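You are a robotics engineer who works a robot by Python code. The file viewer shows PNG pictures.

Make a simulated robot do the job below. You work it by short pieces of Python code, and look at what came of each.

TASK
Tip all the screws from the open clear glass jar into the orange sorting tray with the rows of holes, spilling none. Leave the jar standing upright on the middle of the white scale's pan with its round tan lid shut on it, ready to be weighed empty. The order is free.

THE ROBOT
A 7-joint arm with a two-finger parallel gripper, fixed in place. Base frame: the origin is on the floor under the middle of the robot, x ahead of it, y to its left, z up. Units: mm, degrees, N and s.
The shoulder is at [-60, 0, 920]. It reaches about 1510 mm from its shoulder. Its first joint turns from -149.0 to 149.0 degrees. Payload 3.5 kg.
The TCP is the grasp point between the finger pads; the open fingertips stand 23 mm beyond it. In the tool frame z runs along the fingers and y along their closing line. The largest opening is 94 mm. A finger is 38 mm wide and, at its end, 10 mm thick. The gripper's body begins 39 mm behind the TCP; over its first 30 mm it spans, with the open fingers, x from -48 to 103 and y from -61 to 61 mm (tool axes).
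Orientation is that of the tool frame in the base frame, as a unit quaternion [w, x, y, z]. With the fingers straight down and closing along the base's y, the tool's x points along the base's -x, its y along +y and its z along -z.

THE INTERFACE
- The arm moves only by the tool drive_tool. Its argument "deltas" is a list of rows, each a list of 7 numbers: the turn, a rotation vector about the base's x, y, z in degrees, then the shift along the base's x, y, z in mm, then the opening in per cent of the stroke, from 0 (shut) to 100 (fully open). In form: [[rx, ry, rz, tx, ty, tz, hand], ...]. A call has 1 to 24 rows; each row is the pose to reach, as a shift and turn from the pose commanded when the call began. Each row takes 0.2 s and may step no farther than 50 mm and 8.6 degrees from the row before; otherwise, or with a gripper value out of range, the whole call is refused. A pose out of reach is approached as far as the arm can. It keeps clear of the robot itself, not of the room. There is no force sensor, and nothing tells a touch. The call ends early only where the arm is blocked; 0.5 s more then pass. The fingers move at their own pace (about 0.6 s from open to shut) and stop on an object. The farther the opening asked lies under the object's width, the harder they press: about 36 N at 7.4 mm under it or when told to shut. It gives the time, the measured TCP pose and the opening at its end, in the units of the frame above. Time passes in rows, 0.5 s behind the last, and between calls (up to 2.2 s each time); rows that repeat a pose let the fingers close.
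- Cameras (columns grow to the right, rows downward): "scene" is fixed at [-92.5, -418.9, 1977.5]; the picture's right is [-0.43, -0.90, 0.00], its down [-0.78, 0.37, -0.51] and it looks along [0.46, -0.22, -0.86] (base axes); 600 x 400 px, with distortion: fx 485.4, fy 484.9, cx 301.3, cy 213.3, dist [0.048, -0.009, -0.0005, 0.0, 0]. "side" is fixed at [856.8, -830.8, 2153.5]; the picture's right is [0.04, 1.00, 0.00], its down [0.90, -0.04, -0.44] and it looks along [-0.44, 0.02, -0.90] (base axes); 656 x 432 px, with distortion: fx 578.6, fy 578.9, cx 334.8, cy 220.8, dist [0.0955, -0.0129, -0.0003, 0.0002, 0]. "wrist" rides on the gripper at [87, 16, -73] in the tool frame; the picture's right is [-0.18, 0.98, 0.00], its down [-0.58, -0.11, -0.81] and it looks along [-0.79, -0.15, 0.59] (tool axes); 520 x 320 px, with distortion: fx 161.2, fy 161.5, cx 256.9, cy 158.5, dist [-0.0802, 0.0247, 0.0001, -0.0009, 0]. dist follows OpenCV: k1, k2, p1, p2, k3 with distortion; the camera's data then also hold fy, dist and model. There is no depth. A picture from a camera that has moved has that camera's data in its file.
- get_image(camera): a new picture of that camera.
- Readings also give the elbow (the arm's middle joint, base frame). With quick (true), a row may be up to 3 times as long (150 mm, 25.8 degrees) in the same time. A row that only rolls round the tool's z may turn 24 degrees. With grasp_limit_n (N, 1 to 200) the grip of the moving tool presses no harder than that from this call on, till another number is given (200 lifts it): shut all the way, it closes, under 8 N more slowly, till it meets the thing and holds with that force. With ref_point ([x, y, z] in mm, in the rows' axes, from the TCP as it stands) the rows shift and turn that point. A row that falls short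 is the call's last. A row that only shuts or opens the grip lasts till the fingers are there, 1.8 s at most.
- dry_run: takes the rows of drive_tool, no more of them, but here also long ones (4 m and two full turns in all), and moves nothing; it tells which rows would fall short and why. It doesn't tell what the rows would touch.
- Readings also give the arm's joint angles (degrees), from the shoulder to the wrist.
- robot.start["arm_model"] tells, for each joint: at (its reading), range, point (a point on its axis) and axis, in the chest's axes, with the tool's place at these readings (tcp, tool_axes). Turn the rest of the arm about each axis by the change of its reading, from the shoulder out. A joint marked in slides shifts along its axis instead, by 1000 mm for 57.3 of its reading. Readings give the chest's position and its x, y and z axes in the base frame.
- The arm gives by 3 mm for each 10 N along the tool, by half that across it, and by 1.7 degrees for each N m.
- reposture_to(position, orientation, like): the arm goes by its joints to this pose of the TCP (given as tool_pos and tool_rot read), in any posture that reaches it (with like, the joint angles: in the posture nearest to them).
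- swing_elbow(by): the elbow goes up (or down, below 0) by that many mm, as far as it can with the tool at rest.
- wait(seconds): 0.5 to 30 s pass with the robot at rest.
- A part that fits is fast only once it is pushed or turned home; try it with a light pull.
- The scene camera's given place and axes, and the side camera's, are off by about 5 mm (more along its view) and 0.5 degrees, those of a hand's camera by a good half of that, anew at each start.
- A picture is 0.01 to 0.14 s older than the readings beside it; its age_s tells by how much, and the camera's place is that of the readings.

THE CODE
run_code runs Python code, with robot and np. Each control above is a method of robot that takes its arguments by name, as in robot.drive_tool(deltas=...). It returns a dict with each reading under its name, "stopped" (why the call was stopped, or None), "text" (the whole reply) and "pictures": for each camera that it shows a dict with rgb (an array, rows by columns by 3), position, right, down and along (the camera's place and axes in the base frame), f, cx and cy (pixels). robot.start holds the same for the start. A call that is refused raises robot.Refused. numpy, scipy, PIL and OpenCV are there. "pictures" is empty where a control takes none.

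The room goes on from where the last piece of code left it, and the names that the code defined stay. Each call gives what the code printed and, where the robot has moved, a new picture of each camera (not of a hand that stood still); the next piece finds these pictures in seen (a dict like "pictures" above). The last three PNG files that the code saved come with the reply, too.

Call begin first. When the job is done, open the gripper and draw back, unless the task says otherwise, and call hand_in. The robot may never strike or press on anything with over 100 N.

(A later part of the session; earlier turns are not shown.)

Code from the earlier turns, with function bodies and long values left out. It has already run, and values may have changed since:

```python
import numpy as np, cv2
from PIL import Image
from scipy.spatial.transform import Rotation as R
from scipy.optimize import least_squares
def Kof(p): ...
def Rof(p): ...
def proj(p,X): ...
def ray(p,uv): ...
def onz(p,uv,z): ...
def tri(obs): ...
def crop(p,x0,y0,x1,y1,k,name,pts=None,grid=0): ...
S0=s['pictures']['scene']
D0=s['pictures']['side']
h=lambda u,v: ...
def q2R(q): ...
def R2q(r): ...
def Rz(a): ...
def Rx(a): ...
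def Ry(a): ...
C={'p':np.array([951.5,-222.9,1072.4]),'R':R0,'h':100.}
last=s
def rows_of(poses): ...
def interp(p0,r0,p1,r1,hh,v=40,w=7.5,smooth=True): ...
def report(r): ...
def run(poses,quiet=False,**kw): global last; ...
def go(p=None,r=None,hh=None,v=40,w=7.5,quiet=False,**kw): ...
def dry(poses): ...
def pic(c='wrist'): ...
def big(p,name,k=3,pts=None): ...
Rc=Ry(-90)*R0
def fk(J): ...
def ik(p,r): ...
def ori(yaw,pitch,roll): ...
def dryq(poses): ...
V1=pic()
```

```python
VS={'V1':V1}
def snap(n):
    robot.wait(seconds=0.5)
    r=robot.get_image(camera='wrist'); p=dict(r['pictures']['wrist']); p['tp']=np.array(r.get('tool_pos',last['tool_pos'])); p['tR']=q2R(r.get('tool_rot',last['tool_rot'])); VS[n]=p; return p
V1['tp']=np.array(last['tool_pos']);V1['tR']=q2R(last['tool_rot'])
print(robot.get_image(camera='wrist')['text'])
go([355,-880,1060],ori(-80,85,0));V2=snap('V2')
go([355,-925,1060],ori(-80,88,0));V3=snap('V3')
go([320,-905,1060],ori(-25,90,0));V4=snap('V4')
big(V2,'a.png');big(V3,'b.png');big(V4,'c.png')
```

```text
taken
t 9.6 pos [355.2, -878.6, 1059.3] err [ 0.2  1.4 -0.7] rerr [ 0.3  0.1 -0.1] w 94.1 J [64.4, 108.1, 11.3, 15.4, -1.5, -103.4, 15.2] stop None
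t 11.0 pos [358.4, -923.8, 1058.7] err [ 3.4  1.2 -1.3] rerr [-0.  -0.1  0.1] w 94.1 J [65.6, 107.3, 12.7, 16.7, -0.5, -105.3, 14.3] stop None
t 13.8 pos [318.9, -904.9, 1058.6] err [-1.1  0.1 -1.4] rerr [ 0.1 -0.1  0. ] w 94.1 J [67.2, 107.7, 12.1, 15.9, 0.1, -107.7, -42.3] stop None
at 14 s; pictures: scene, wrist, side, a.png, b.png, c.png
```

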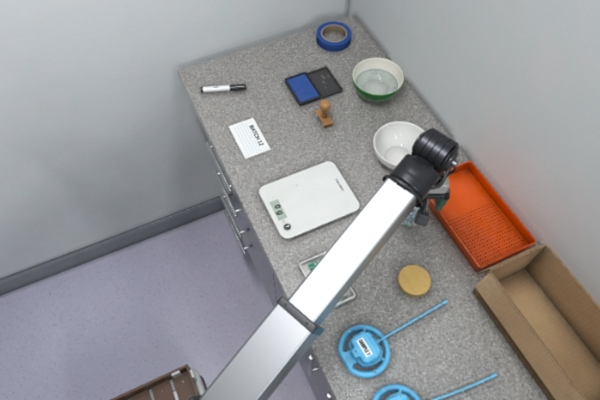

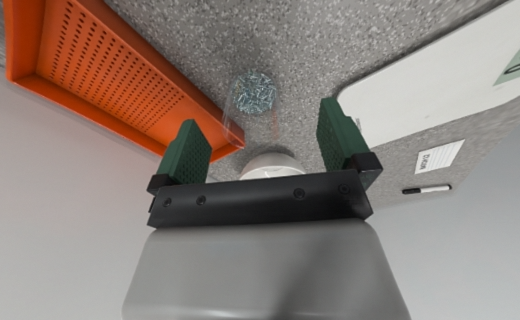

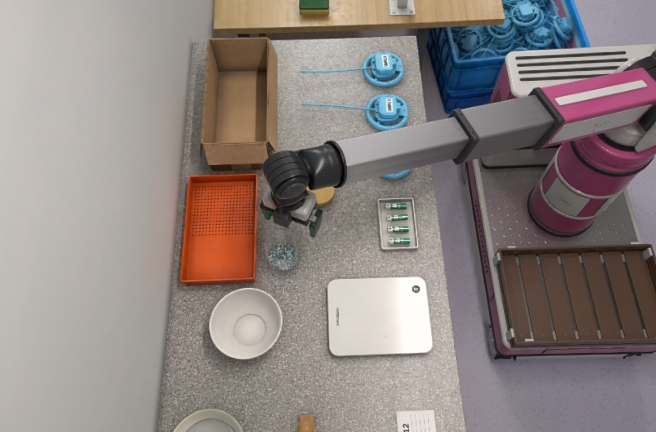

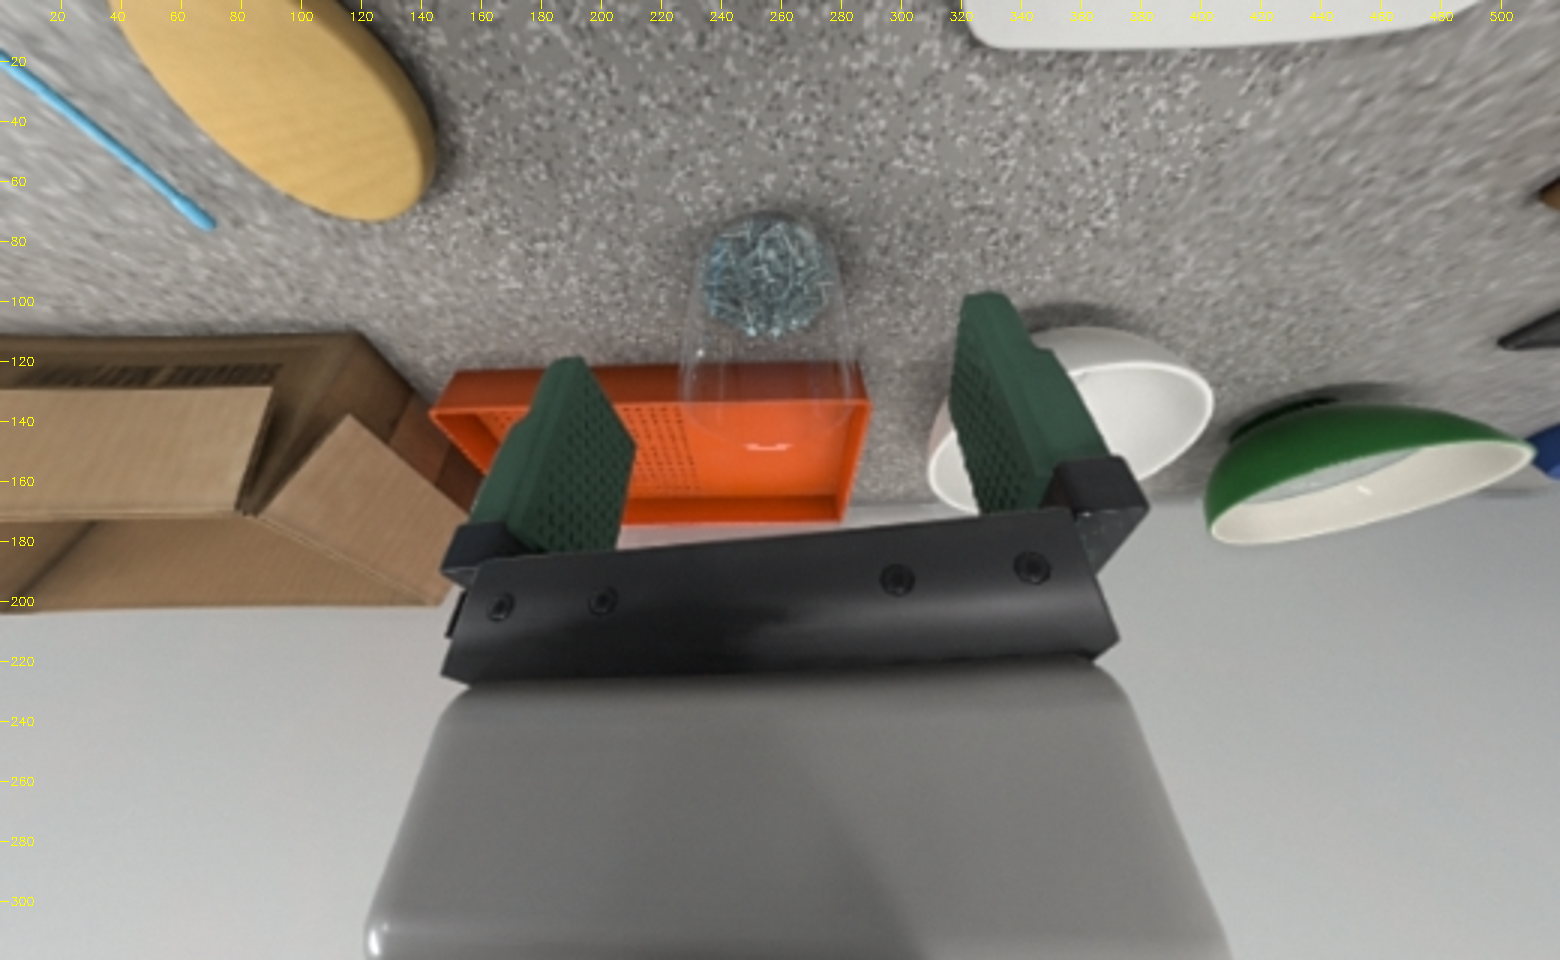

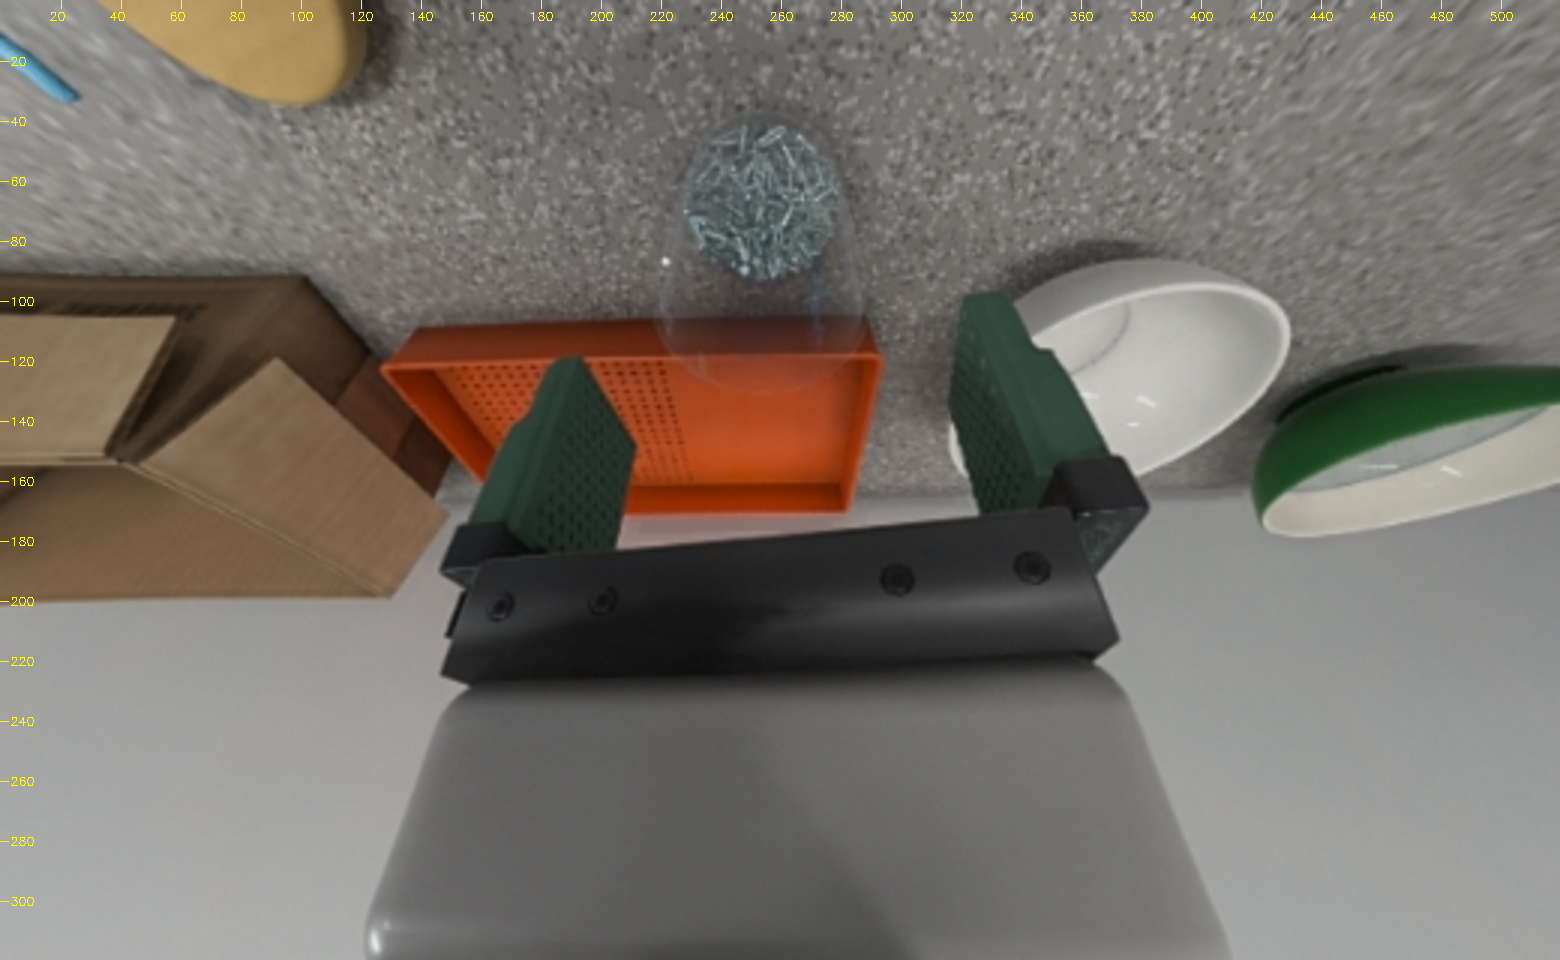

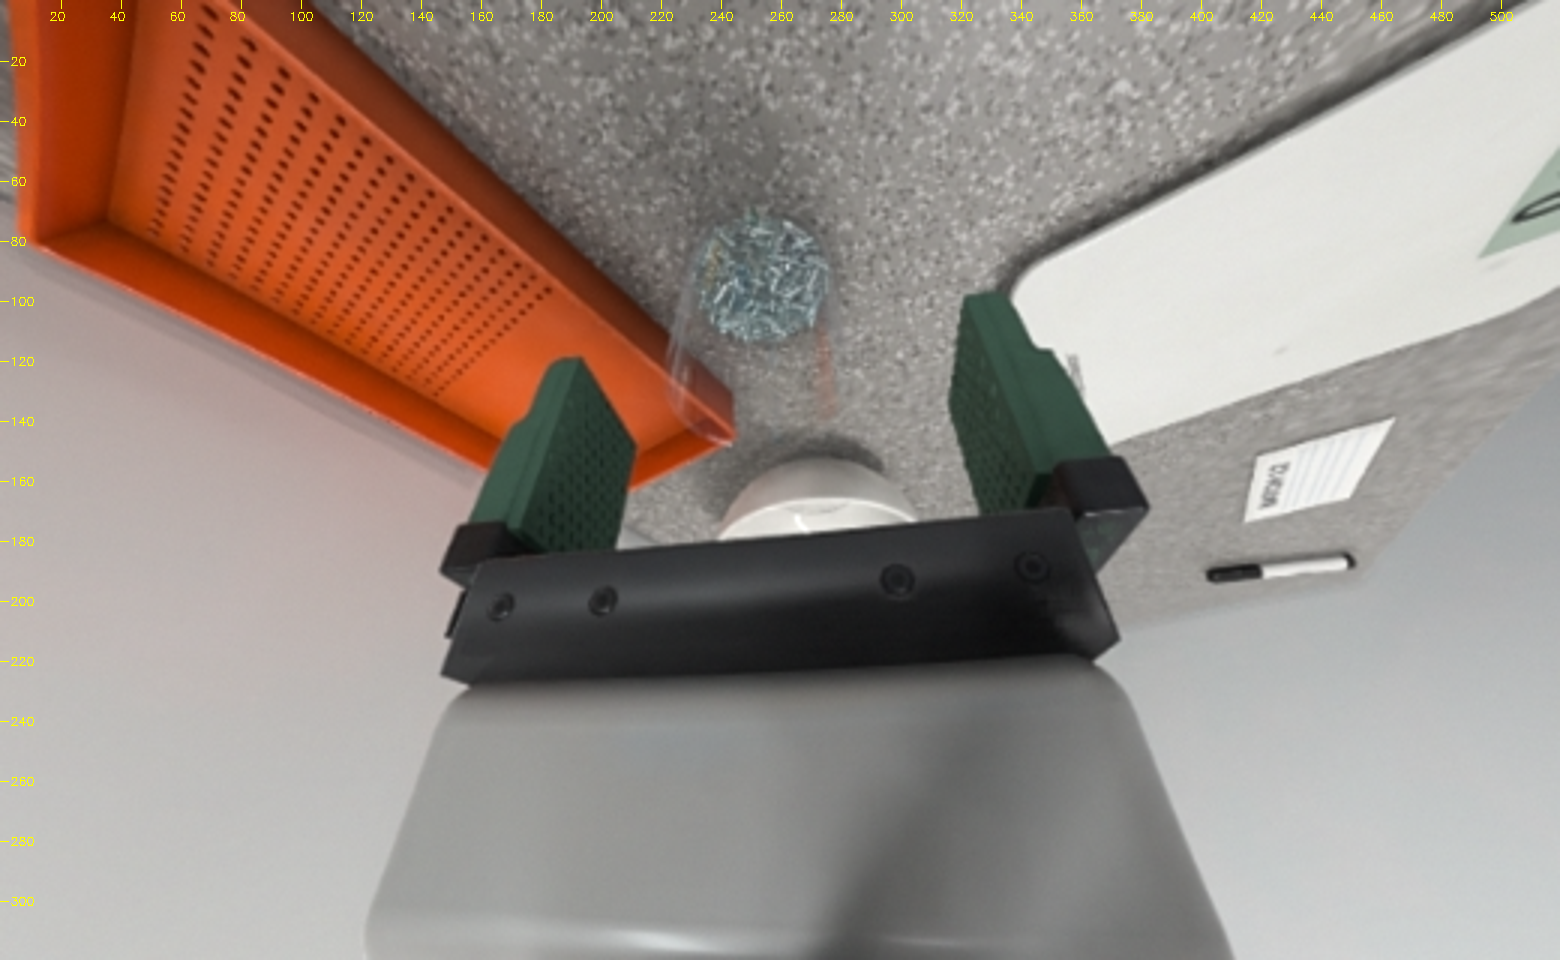

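```python
def snap(n):
    global last
    last=robot.wait(seconds=0.5)
    r=robot.get_image(camera='wrist'); p=dict(r['pictures']['wrist']); p['tp']=np.array(last['tool_pos']); p['tR']=q2R(last['tool_rot']); VS[n]=p; return p
go([355,-880,1050],ori(-80,85,0),quiet=True)
go([380,-890,1060],ori(-135,90,0));V5=snap('V5')
go([385,-915,1060],ori(-180,90,0));V6=snap('V6')
go([300,-835,1060],ori(-180,90,0));V7=snap('V7')
go([230,-820,1030],ori(-150,90,0));V8=snap('V8')
big(V6,'a.png');big(V7,'b.png');big(V8,'c.png')
```

```text
t 19.2 pos [381.7, -890.3, 1060.3] err [ 1.7 -0.3  0.3] rerr [-0.1 -0.1  0. ] w 94.1 J [63.6, 107.5, 12.6, 16.1, 0.1, -107.4, 71.5] stop None
t 21.8 pos [386.3, -915.0, 1060.0] err [1.3 0.  0. ] rerr [ 0.1 -0.1 -0.3] w 94.1 J [64.0, 107.2, 13.3, 16.7, 0.1, -107.1, 116.3] stop None
t 23.8 pos [299.2, -835.8, 1060.0] err [-0.8 -0.8  0. ] rerr [ 0.2 -0.2 -0.2] w 94.1 J [66.6, 109.0, 10.4, 13.7, 0.2, -108.9, 113.6] stop None
t 25.9 pos [231.7, -819.6, 1028.9] err [ 1.7  0.4 -1.1] rerr [ 0.2 -0.3 -0.2] w 94.1 J [70.5, 108.0, 9.1, 12.3, 0.3, -108.0, 79.9] stop None
at 26 s; pictures: scene, wrist, side, a.png, b.png, c.png
```

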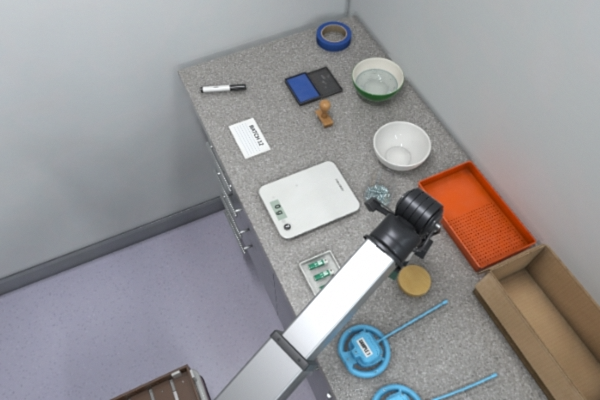

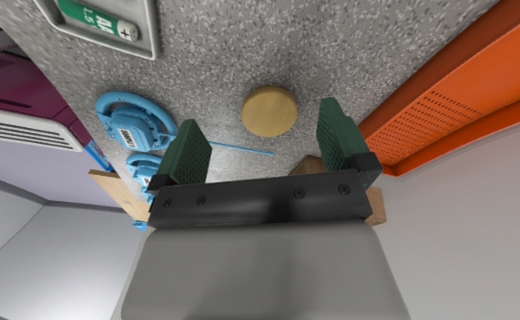

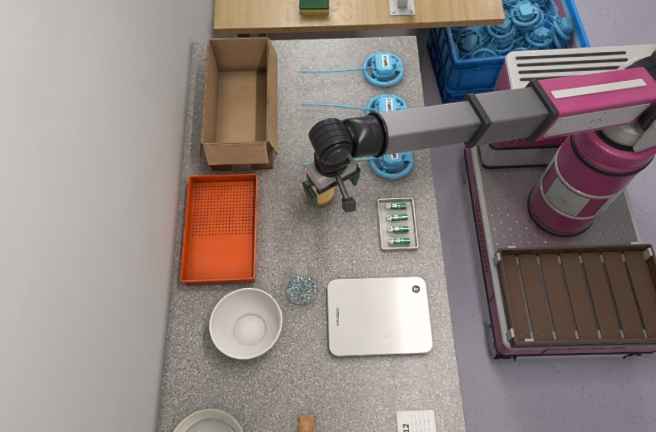

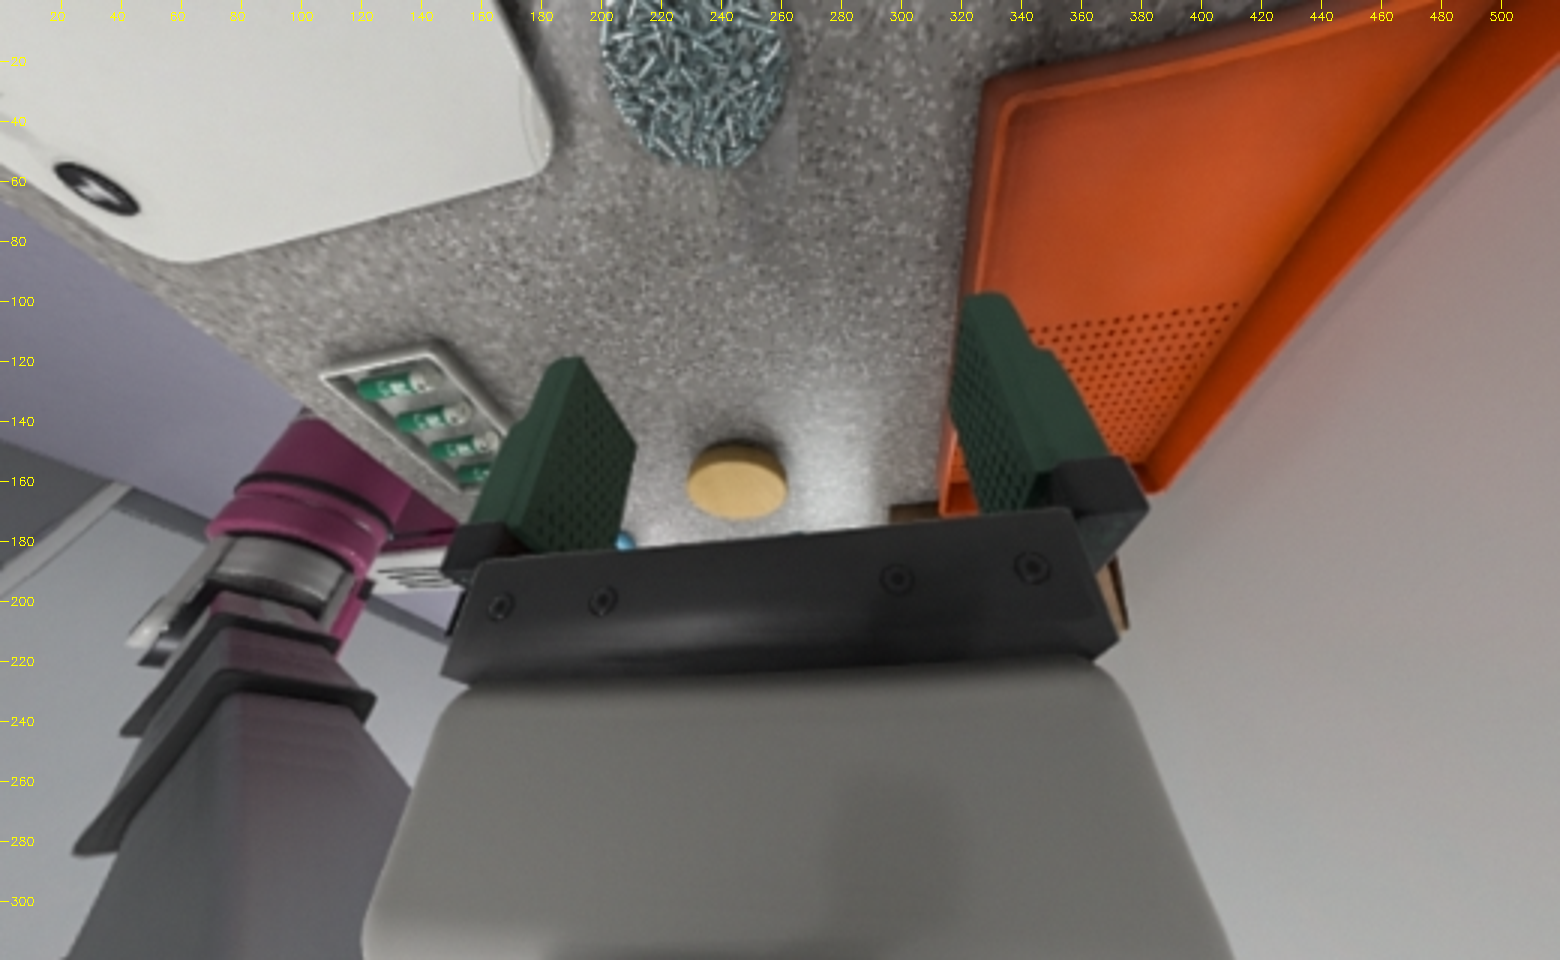

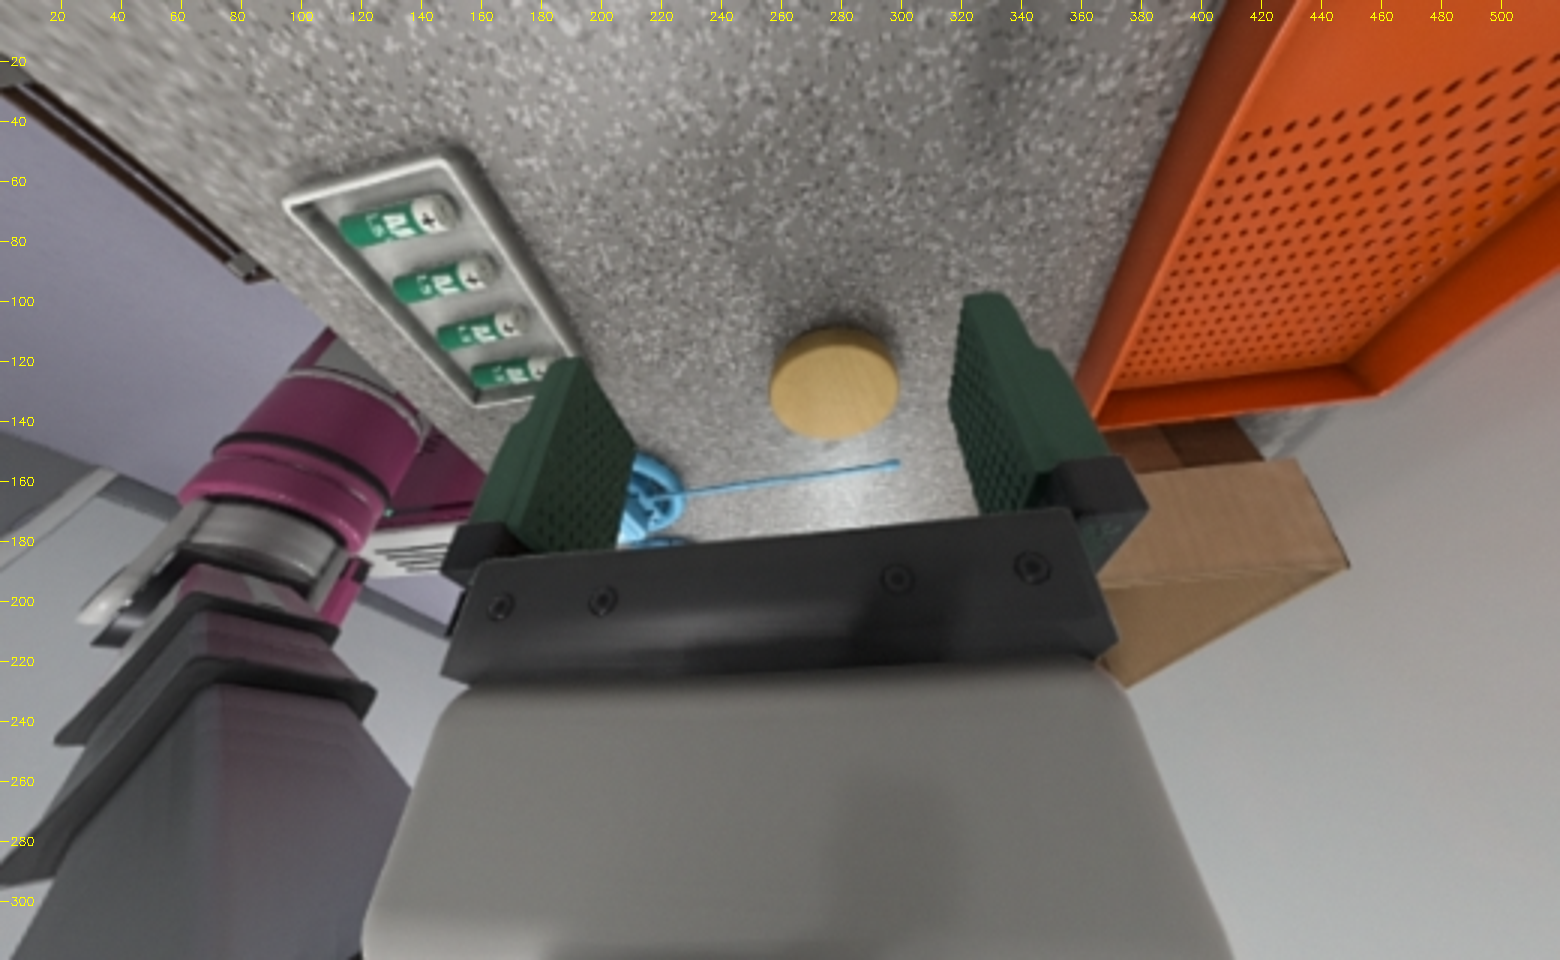

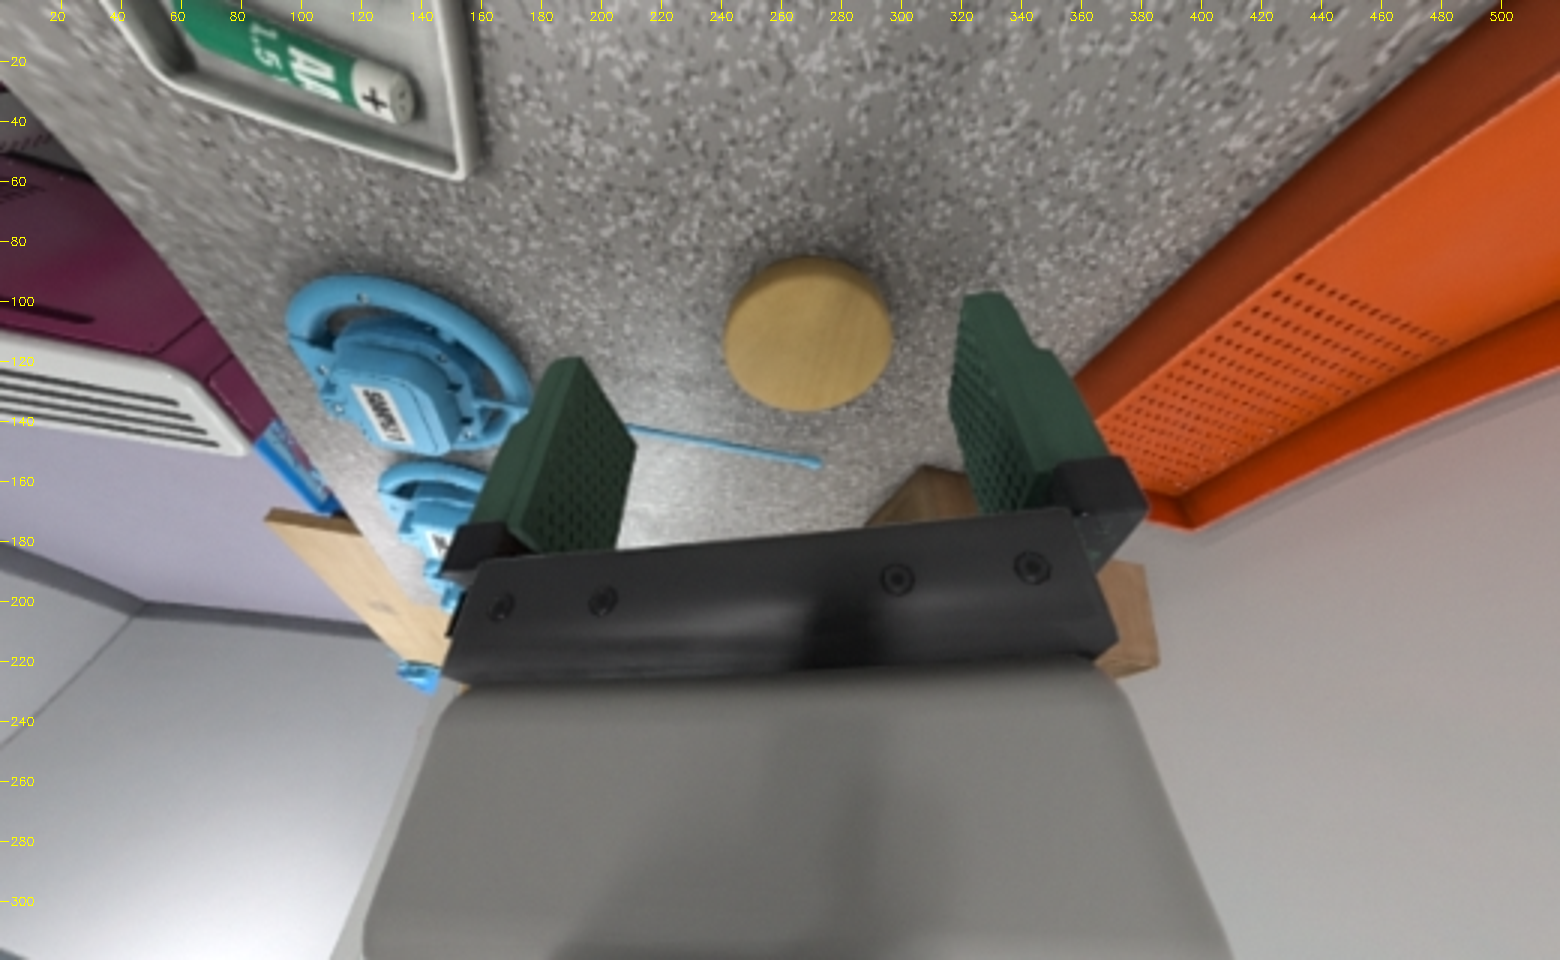

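```python
big(V5,'a.png')
S1=seen['scene'];D1=seen['side']
crop(S1,330,140,450,240,9,'b.png',grid=10);crop(D1,250,230,360,330,9,'c.png',grid=10)
print(tri([(S1,(377,194)),(D1,(300.5,290))]))
print(onz(D1,(300.5,290),935),onz(D0,h(567,513),935),onz(V6,(231,18),935))
```

```text
(array([ 436. , -886.1,  940.2]), [3.1, 3.1])
[ 432.7 -889.1  935. ] [ 350.7 -927.1  935. ] [ 440.1 -900.5  935. ]
at 26 s; pictures: a.png, b.png, c.png
```

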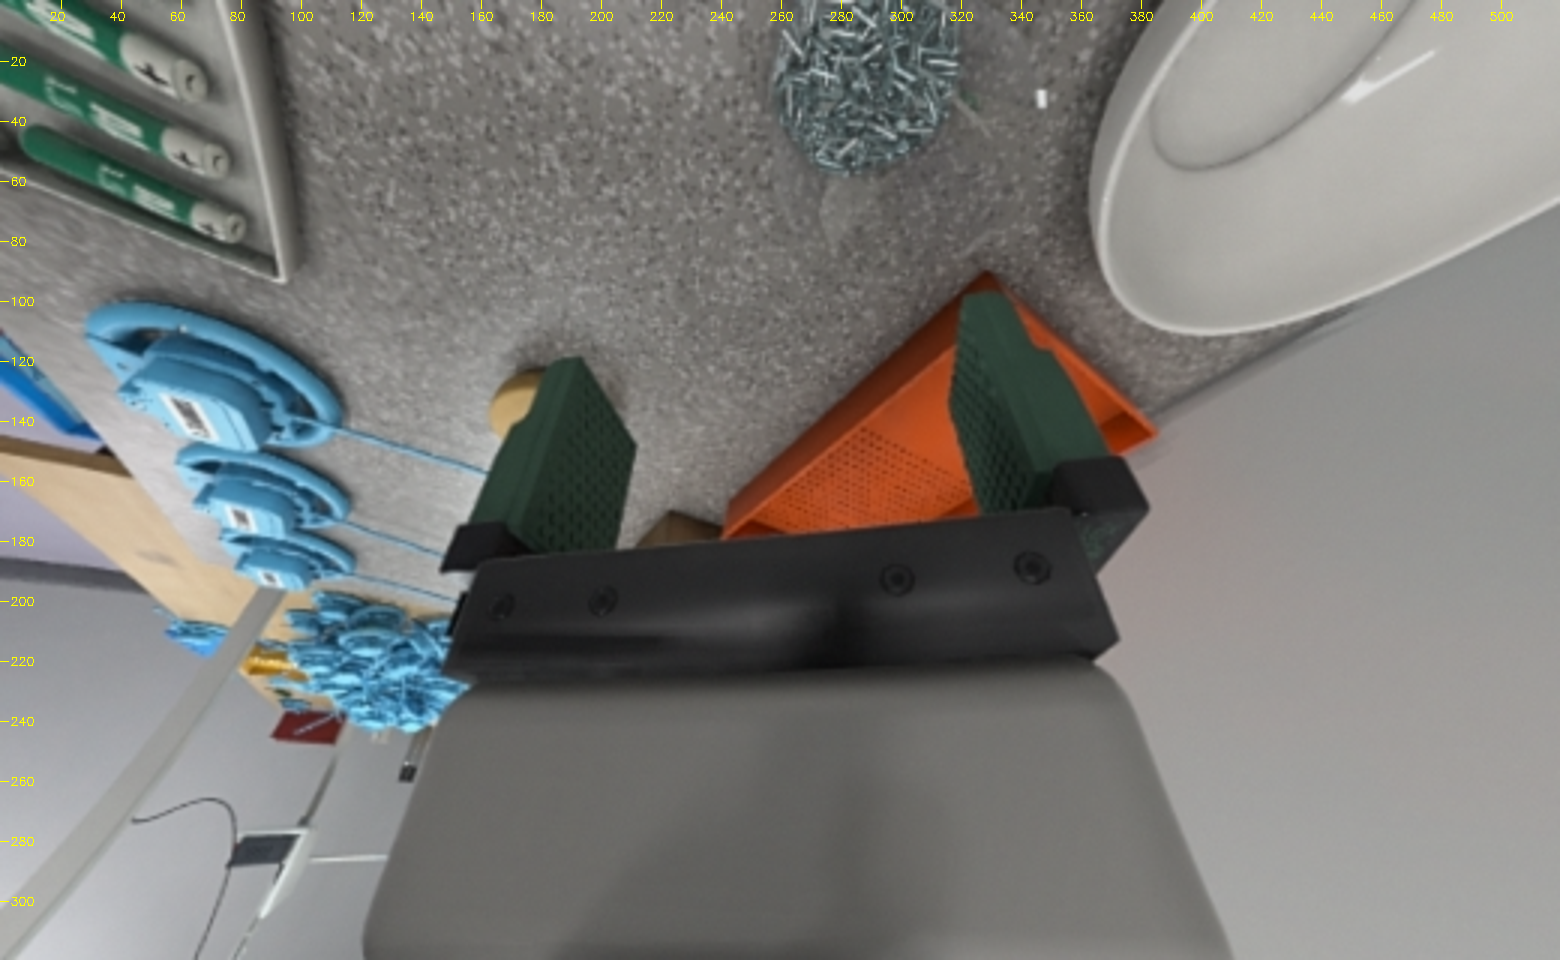

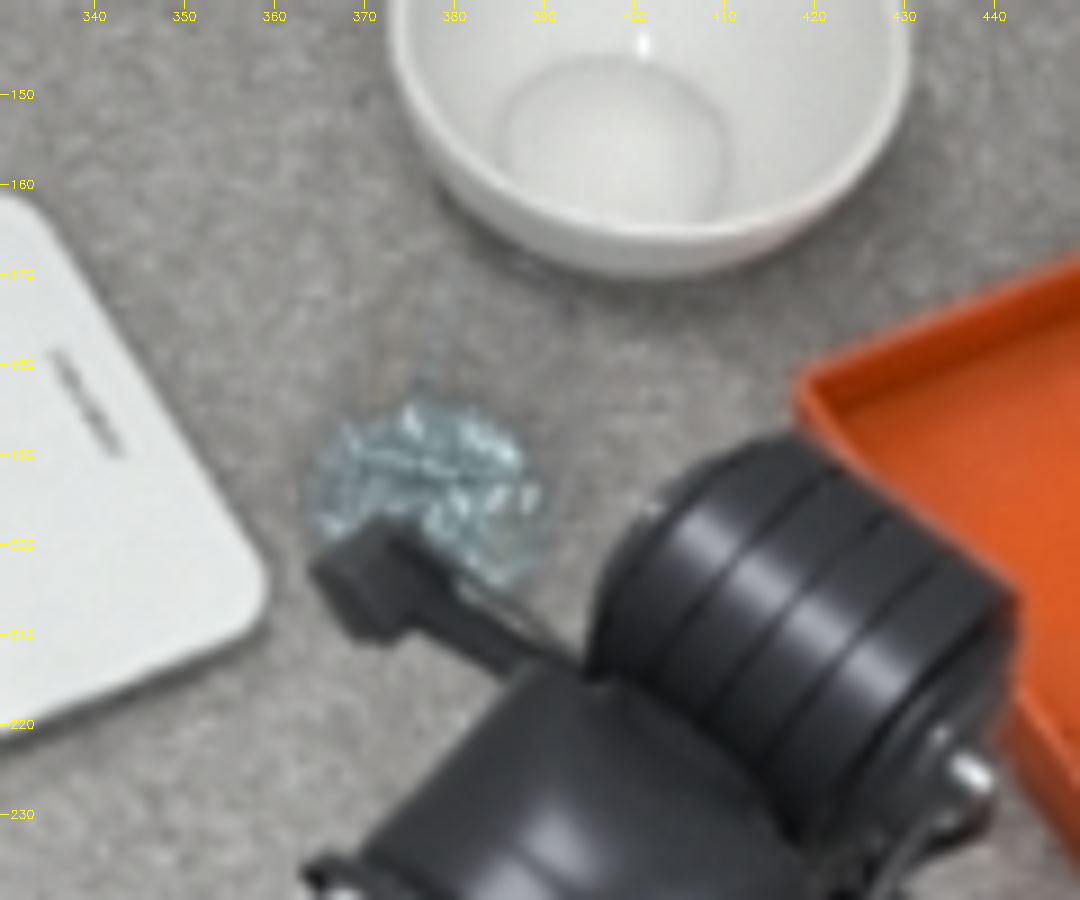

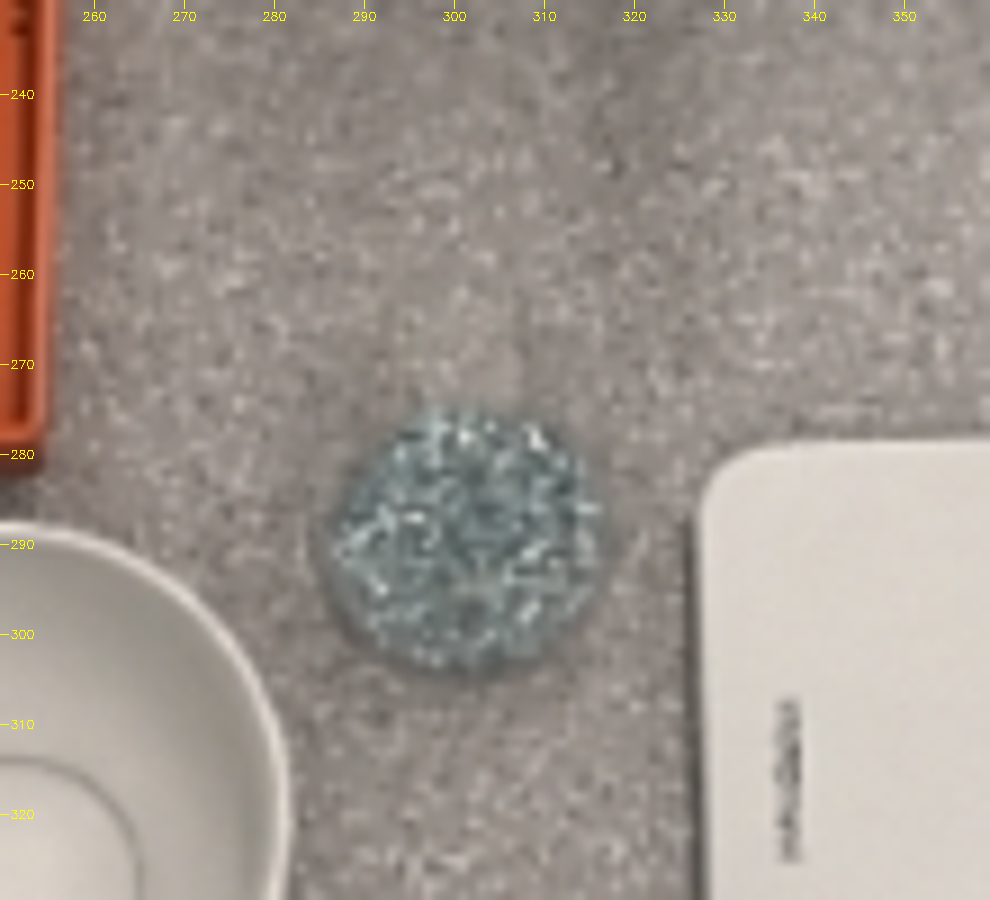

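```python
# gripper mask in the wrist picture
gm=np.ones((320,520),np.uint8)
cv2.fillPoly(gm,[np.array([(180,114),(197,114),(216,148),(210,178),(320,170),(312,135),(318,93),(338,93),(356,114),(388,165),(378,215),(420,320),(112,320),(118,290),(142,225),(142,188),(158,150)])],0)
def ortho(p,z,x0=80,x1=620,y0=-1060,y1=-600,res=1.0,mask=True):
    xs=np.arange(x0,x1,res);ys=np.arange(y0,y1,res);X,Y=np.meshgrid(xs,ys)
    P=np.c_[X.ravel(),Y.ravel(),np.full(X.size,z)]
    Xc=(P-p['position'])@Rof(p).T
    ok=(Xc[:,2]>10)&(np.hypot(Xc[:,0],Xc[:,1])<2.2*Xc[:,2])
    uv=proj(p,P);uv[~ok]=-10
    mu=uv[:,0].reshape(X.shape).astype(np.float32);mv=uv[:,1].reshape(X.shape).astype(np.float32)
    im=cv2.remap(p['rgb'],mu,mv,cv2.INTER_CUBIC)
    m=cv2.remap(gm if (mask and p['rgb'].shape[1]==520) else np.ones(p['rgb'].shape[:2],np.uint8),mu,mv,cv2.INTER_NEAREST)
    return im,m
def hp(im):
    g=im.astype(np.float32).mean(2); return cv2.GaussianBlur(g,(0,0),0.8)-cv2.GaussianBlur(g,(0,0),4)
def matches(views,z,sr=14,ps=16,thr=0.55):
    O={}
    for n,p in views.items():
        im,m=ortho(p,z); hsv=cv2.cvtColor(cv2.GaussianBlur(im,(0,0),2),cv2.COLOR_RGB2HSV)
        m=(m>0)&(hsv[...,1]<35)&(hsv[...,2]<185)&(hsv[...,2]>70)
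        O[n]=(hp(im),cv2.erode(m.astype(np.uint8),np.ones((2*ps+1,2*ps+1))))
    out=[];ns=list(views)
    for i,a in enumerate(ns):
        for b in ns[i+1:]:
            ga,ma=O[a];gb,mb=O[b]
            for y in range(ps+sr,ga.shape[0]-ps-sr-1,20):
                for x in range(ps+sr,ga.shape[1]-ps-sr-1,20):
                    if not(ma[y,x] and mb[y,x]): continue
                    r=cv2.matchTemplate(gb[y-ps-sr:y+ps+sr+1,x-ps-sr:x+ps+sr+1],ga[y-ps:y+ps+1,x-ps:x+ps+1],cv2.TM_CCOEFF_NORMED)
                    _,mx,_,(u,v)=cv2.minMaxLoc(r)
                    if mx<thr or u in(0,2*sr) or v in(0,2*sr): continue
                    du=0.5*(r[v,u-1]-r[v,u+1])/(r[v,u-1]-2*mx+r[v,u+1]);dv=0.5*(r[v-1,u]-r[v+1,u])/(r[v-1,u]-2*mx+r[v+1,u])
                    A=[80+x,-1060+y,z];B=[80+x+u-sr+du,-1060+y+v-sr+dv,z]
                    out.append((a,b,proj(views[a],A)[0],proj(views[b],B)[0],mx,np.array(B[:2])-A[:2]))
    return out
for z in [915,922,929]:
    M=matches(VS,z)
    from collections import Counter
    print(z,len(M),np.median([np.linalg.norm(m[5]) for m in M]))
M=matches(VS,922);print(Counter((m[0],m[1]) for m in M))
```

```text
915 1046 3.0686448585223793
922 875 5.845334603814143
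929 688 8.691071993718873
Counter({('V1', 'V2'): 71, ('V5', 'V7'): 65, ('V2', 'V3'): 62, ('V5', 'V6'): 62, ('V1', 'V3'): 49, ('V1', 'V5'): 40, ('V1', 'V6'): 37, ('V2', 'V5'): 36, ('V6', 'V7'): 36, ('V5', 'V8'): 32, ('V7', 'V8'): 32, ('V1', 'V4'): 31, ('V2', 'V6'): 31, ('V4', 'V6'): 31, ('V2', 'V4'): 26, ('V4', 'V5'): 26, ('V3', 'V5'): 25, ('V1', 'V7'): 24, ('V3', 'V4'): 24, ('V2', 'V7'): 20, ('V3', 'V6'): 20, ('V6', 'V8'): 16, ('V1', 'V8'): 15, ('V2', 'V8'): 15, ('V4', 'V7'): 15, ('V3', 'V7'): 13, ('V3', 'V8'): 13, ('V4', 'V8'): 8})
at 26 s; pictures: none, as the robot has not moved
```

```python
def corr(p,c,e=None):
    q=dict(p);Rm=Rof(p)
    pos=np.array(p['position'],float)+Rm.T@c[:3]; Rn=R.from_rotvec(np.radians(c[3:6])).as_matrix()@Rm
    if e is not None:
        pos=pos+e[:3]; Rn=Rn@R.from_rotvec(np.radians(e[3:6])).as_matrix().T
    q['position']=pos;q['right'],q['down'],q['along']=Rn;return q
def nrm(p,uv):
    n=cv2.undistortPointsIter(np.array(uv,float).reshape(-1,1,2),Kof(p),np.array(p['dist'],float),None,None,(3,100,1e-9))[:,0]
    return np.c_[n,np.ones(len(n))]
def calib(views,M,z0):
    ns=list(views);ia=np.array([ns.index(m[0]) for m in M]);ib=np.array([ns.index(m[1]) for m in M])
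    p0=views[ns[0]];na=nrm(p0,[m[2] for m in M]);nb=nrm(p0,[m[3] for m in M])
    def f(x):
        cs=[corr(views[n],x[:6],x[7+6*i:13+6*i]) for i,n in enumerate(ns)]
        Ps=np.array([c['position'] for c in cs]);Rs=np.array([[c['right'],c['down'],c['along']] for c in cs])
        def hit(i,n):
            d=np.einsum('nij,ni->nj',Rs[i],n);return Ps[i]+d*((x[6]-Ps[i][:,2])/d[:,2])[:,None]
        r=(hit(ia,na)-hit(ib,nb))[:,:2].ravel()/0.4
        r=np.sign(r)*np.sqrt(2*np.log1p(r*r/2))
        return np.r_[r,x[:3]/3,x[3:6]/0.3,(x[7:].reshape(-1,6)/[.4,.4,.4,.08,.08,.08]).ravel()]
    x=np.zeros(7+6*len(ns));x[6]=z0
    o=least_squares(f,x);sd=np.sqrt(np.diag(np.linalg.inv(o.jac.T@o.jac)))
    with np.printoptions(precision=2):
        print('cam',o.x[:6],'z',o.x[6],'sd',sd[:7],'med',np.median(np.abs(o.fun[:2*len(M)]))*.4);print(o.x[7:].reshape(-1,6))
    return o.x,ns
M=matches(VS,911);print(len(M))
X,ns=calib(VS,M,911)
CAL=X[:6];ZC=X[6]
VC={n:corr(VS[n],CAL,X[7+6*i:13+6*i]) for i,n in enumerate(ns)}
```

```text
1067
cam [-0.7   2.62 -4.35  0.16  0.1  -0.04] z 913.4968774956359 sd [0.29 1.82 1.31 0.04 0.11 0.08 2.18] med 0.06459789786770949
[[-0.38  0.2   0.01  0.05  0.04  0.01]
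 [ 0.51  0.71  1.01 -0.05  0.01 -0.  ]
 [ 0.43 -0.42 -0.43 -0.1  -0.01  0.06]
 [-0.39 -0.55 -0.11 -0.09 -0.1  -0.03]
 [-0.17 -0.3   0.56  0.04 -0.05  0.04]
 [-0.35  0.41  0.4   0.02 -0.04 -0.04]
 [-0.22 -0.04 -1.75 -0.02 -0.08 -0.05]
 [ 0.56  0.01  0.31 -0.06 -0.06 -0.01]]
at 26 s; pictures: none, as the robot has not moved
```

```python
def circ(c,r,z,n=72):
    a=np.linspace(0,2*np.pi,n,endpoint=False);return np.c_[c[0]+r*np.cos(a),c[1]+r*np.sin(a),np.full(n,z)]
print(tri([(VC['V1'],(239.5,96)),(VC['V2'],(256,92)),(VC['V3'],(254,66.5)),(VC['V4'],(254,92))]))
for z in [985,990,995,1000,1005,1010]:
    print(z,onz(VC['V1'],(239,141),z),onz(VC['V2'],(255.5,148.5),z),onz(VC['V3'],(254,131),z))
def enh(p,x0,y0,x1,y1,k,pts=None):
    a=crop(p,x0,y0,x1,y1,k,None,pts,grid=10);return a
a=np.hstack([enh(VC['V2'],215,60,295,160,8),enh(VC['V3'],212,35,292,135,8)]);Image.fromarray(a).save('a.png')
```

```text
(array([ 353.8, -935.7,  918.8]), [1.4, 1.3, 0.7, 1.2])
985 [ 352.  -992.6  985. ] [ 352.7 -990.8  985. ] [ 352.6 -988.3  985. ]
990 [ 352.3 -984.8  990. ] [ 352.8 -983.6  990. ] [ 352.8 -983.1  990. ]
995 [ 352.5 -977.   995. ] [ 352.9 -976.4  995. ] [ 353.  -977.9  995. ]
1000 [ 352.8 -969.2 1000. ] [ 353.  -969.2 1000. ] [ 353.1 -972.7 1000. ]
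1005 [ 353.  -961.4 1005. ] [ 353.1 -962.  1005. ] [ 353.3 -967.5 1005. ]
1010 [ 353.3 -953.6 1010. ] [ 353.2 -954.8 1010. ] [ 353.4 -962.2 1010. ]
at 26 s; pictures: a.png
```

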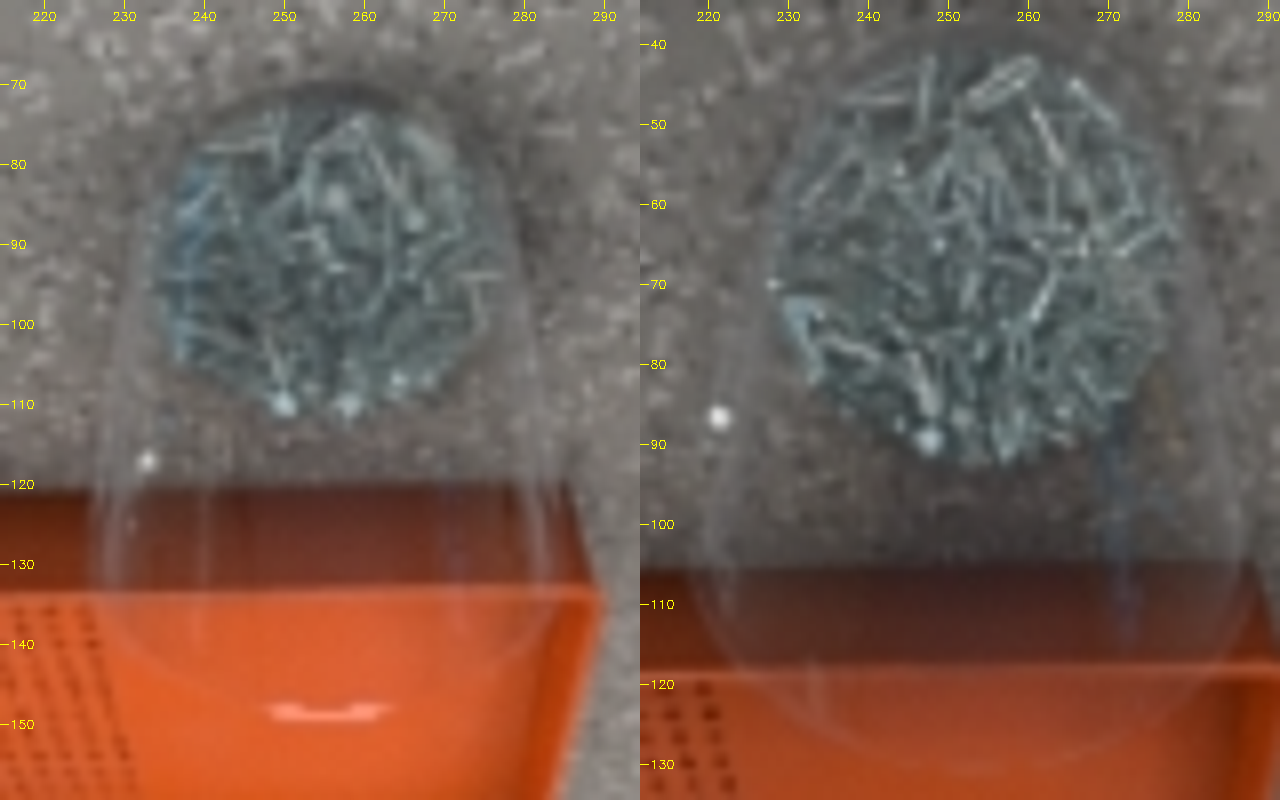

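```python
c=(353.3,-935.5)
def ov(n,box,k,c,r=36,zt=999):
    P=np.r_[circ(c,r,zt,48),circ(c,r,ZC,48)]
    return crop(VC[n],*box,k,None,proj(VC[n],P),grid=10)
Image.fromarray(np.hstack([ov('V2',(215,60,295,160),6,c),ov('V3',(212,35,292,135),6,c),ov('V4',(212,60,292,160),6,c)])).save('a.png')
# lid outline
def tanmask(p):
    f=cv2.resize(p['rgb'],None,fx=4,fy=4,interpolation=cv2.INTER_CUBIC).astype(np.float32)
    return f
def outline(p,seed,score=lambda f:(f[...,0]-f[...,2])/(f.sum(2)+1),frac=0.5):
    f=tanmask(p);sc=score(f);sx,sy=int(seed[0]*4+1.5),int(seed[1]*4+1.5)
    t=np.median(sc[sy-8:sy+8,sx-8:sx+8])*frac
    n,lab=cv2.connectedComponents((sc>t).astype(np.uint8));m=(lab==lab[sy,sx]).astype(np.uint8)
    cs,_=cv2.findContours(m,cv2.RETR_EXTERNAL,cv2.CHAIN_APPROX_NONE);cc=max(cs,key=len)[:,0].astype(float)
    return (cc-1.5)/4
def sil_res(p,pts,P):
    uv=proj(p,P).astype(np.float32);hull=cv2.convexHull(uv)
    return np.array([cv2.pointPolygonTest(hull,(float(a),float(b)),True) for a,b in pts])
LO={n:outline(VC[n],sd)[::6] for n,sd in [('V1',(114,46)),('V6',(245,161)),('V7',(277,128)),('V8',(268,112))]}
def f(x): return np.concatenate([sil_res(VC[n],o,np.r_[circ(x[:2],x[2],x[3]),circ(x[:2],x[2],x[4])]) for n,o in LO.items()])
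o=least_squares(f,[192,-848,36,932,915],diff_step=1e-4,x_scale=1,loss='soft_l1',f_scale=.4);print(o.x,np.std(o.fun));LID=o.x
P=np.r_[circ(LID[:2],LID[2],LID[3]),circ(LID[:2],LID[2],LID[4])]
Image.fromarray(np.hstack([crop(VC['V8'],230,75,310,145,9,None,proj(VC['V8'],P)),crop(VC['V6'],205,125,285,195,9,None)])).save('b.png')
```

```text
[ 190.9 -850.8   37.1  937.3  921. ] 0.3513378998880771
at 26 s; pictures: a.png, b.png
```

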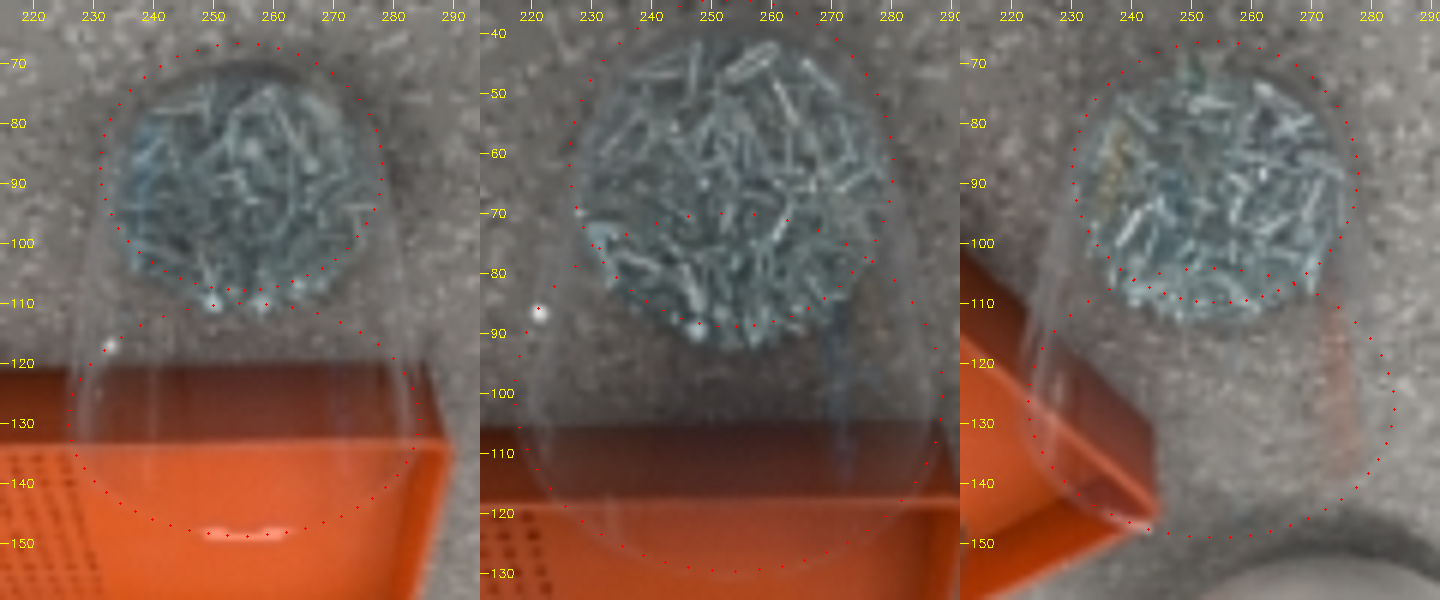

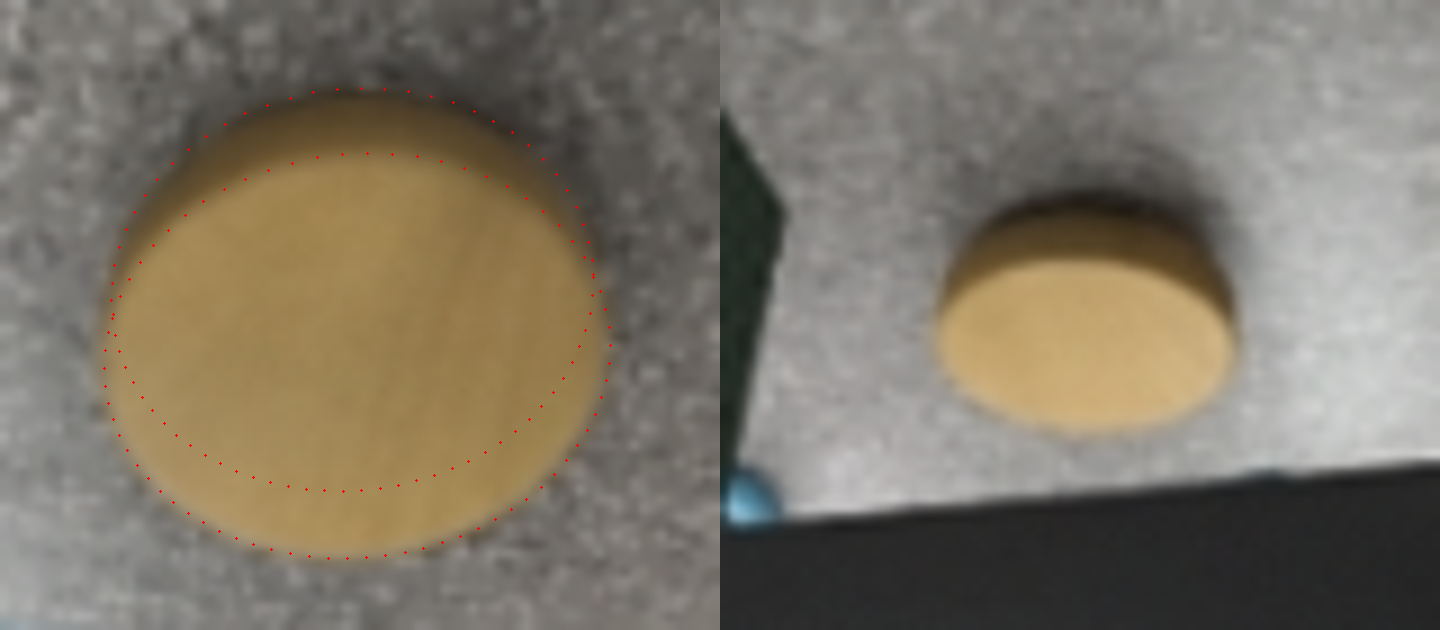

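```python
go([235,-800,1000],ori(-125,60,0))
go([225,-812,965],ori(-125,60,0),v=25);V9=snap('V9')
go([235,-800,1030],ori(-125,60,0),quiet=True)
go([330,-830,1030],ori(-35,55,0));V10=snap('V10')
big(V9,'a.png');big(V10,'b.png')
```

```text
t 28.2 pos [235.0, -797.6, 1001.1] err [0.  2.4 1.1] rerr [-0.  -0.1  0. ] w 94.1 J [64.6, 106.0, 7.0, 10.1, -25.7, -90.0, 56.7] stop None
t 29.5 pos [224.7, -810.8, 965.4] err [-0.3  1.2  0.4] rerr [ 0.  -0.1  0.2] w 94.1 J [65.6, 103.5, 6.9, 10.0, -25.3, -87.3, 56.8] stop None
t 34.3 pos [329.7, -830.6, 1029.1] err [-0.3 -0.6 -0.9] rerr [ 0.4  0.1 -0.2] w 94.1 J [68.1, 106.9, 8.0, 10.9, 18.7, -77.3, -32.2] stop None
at 35 s; pictures: scene, wrist, side, a.png, b.png
```

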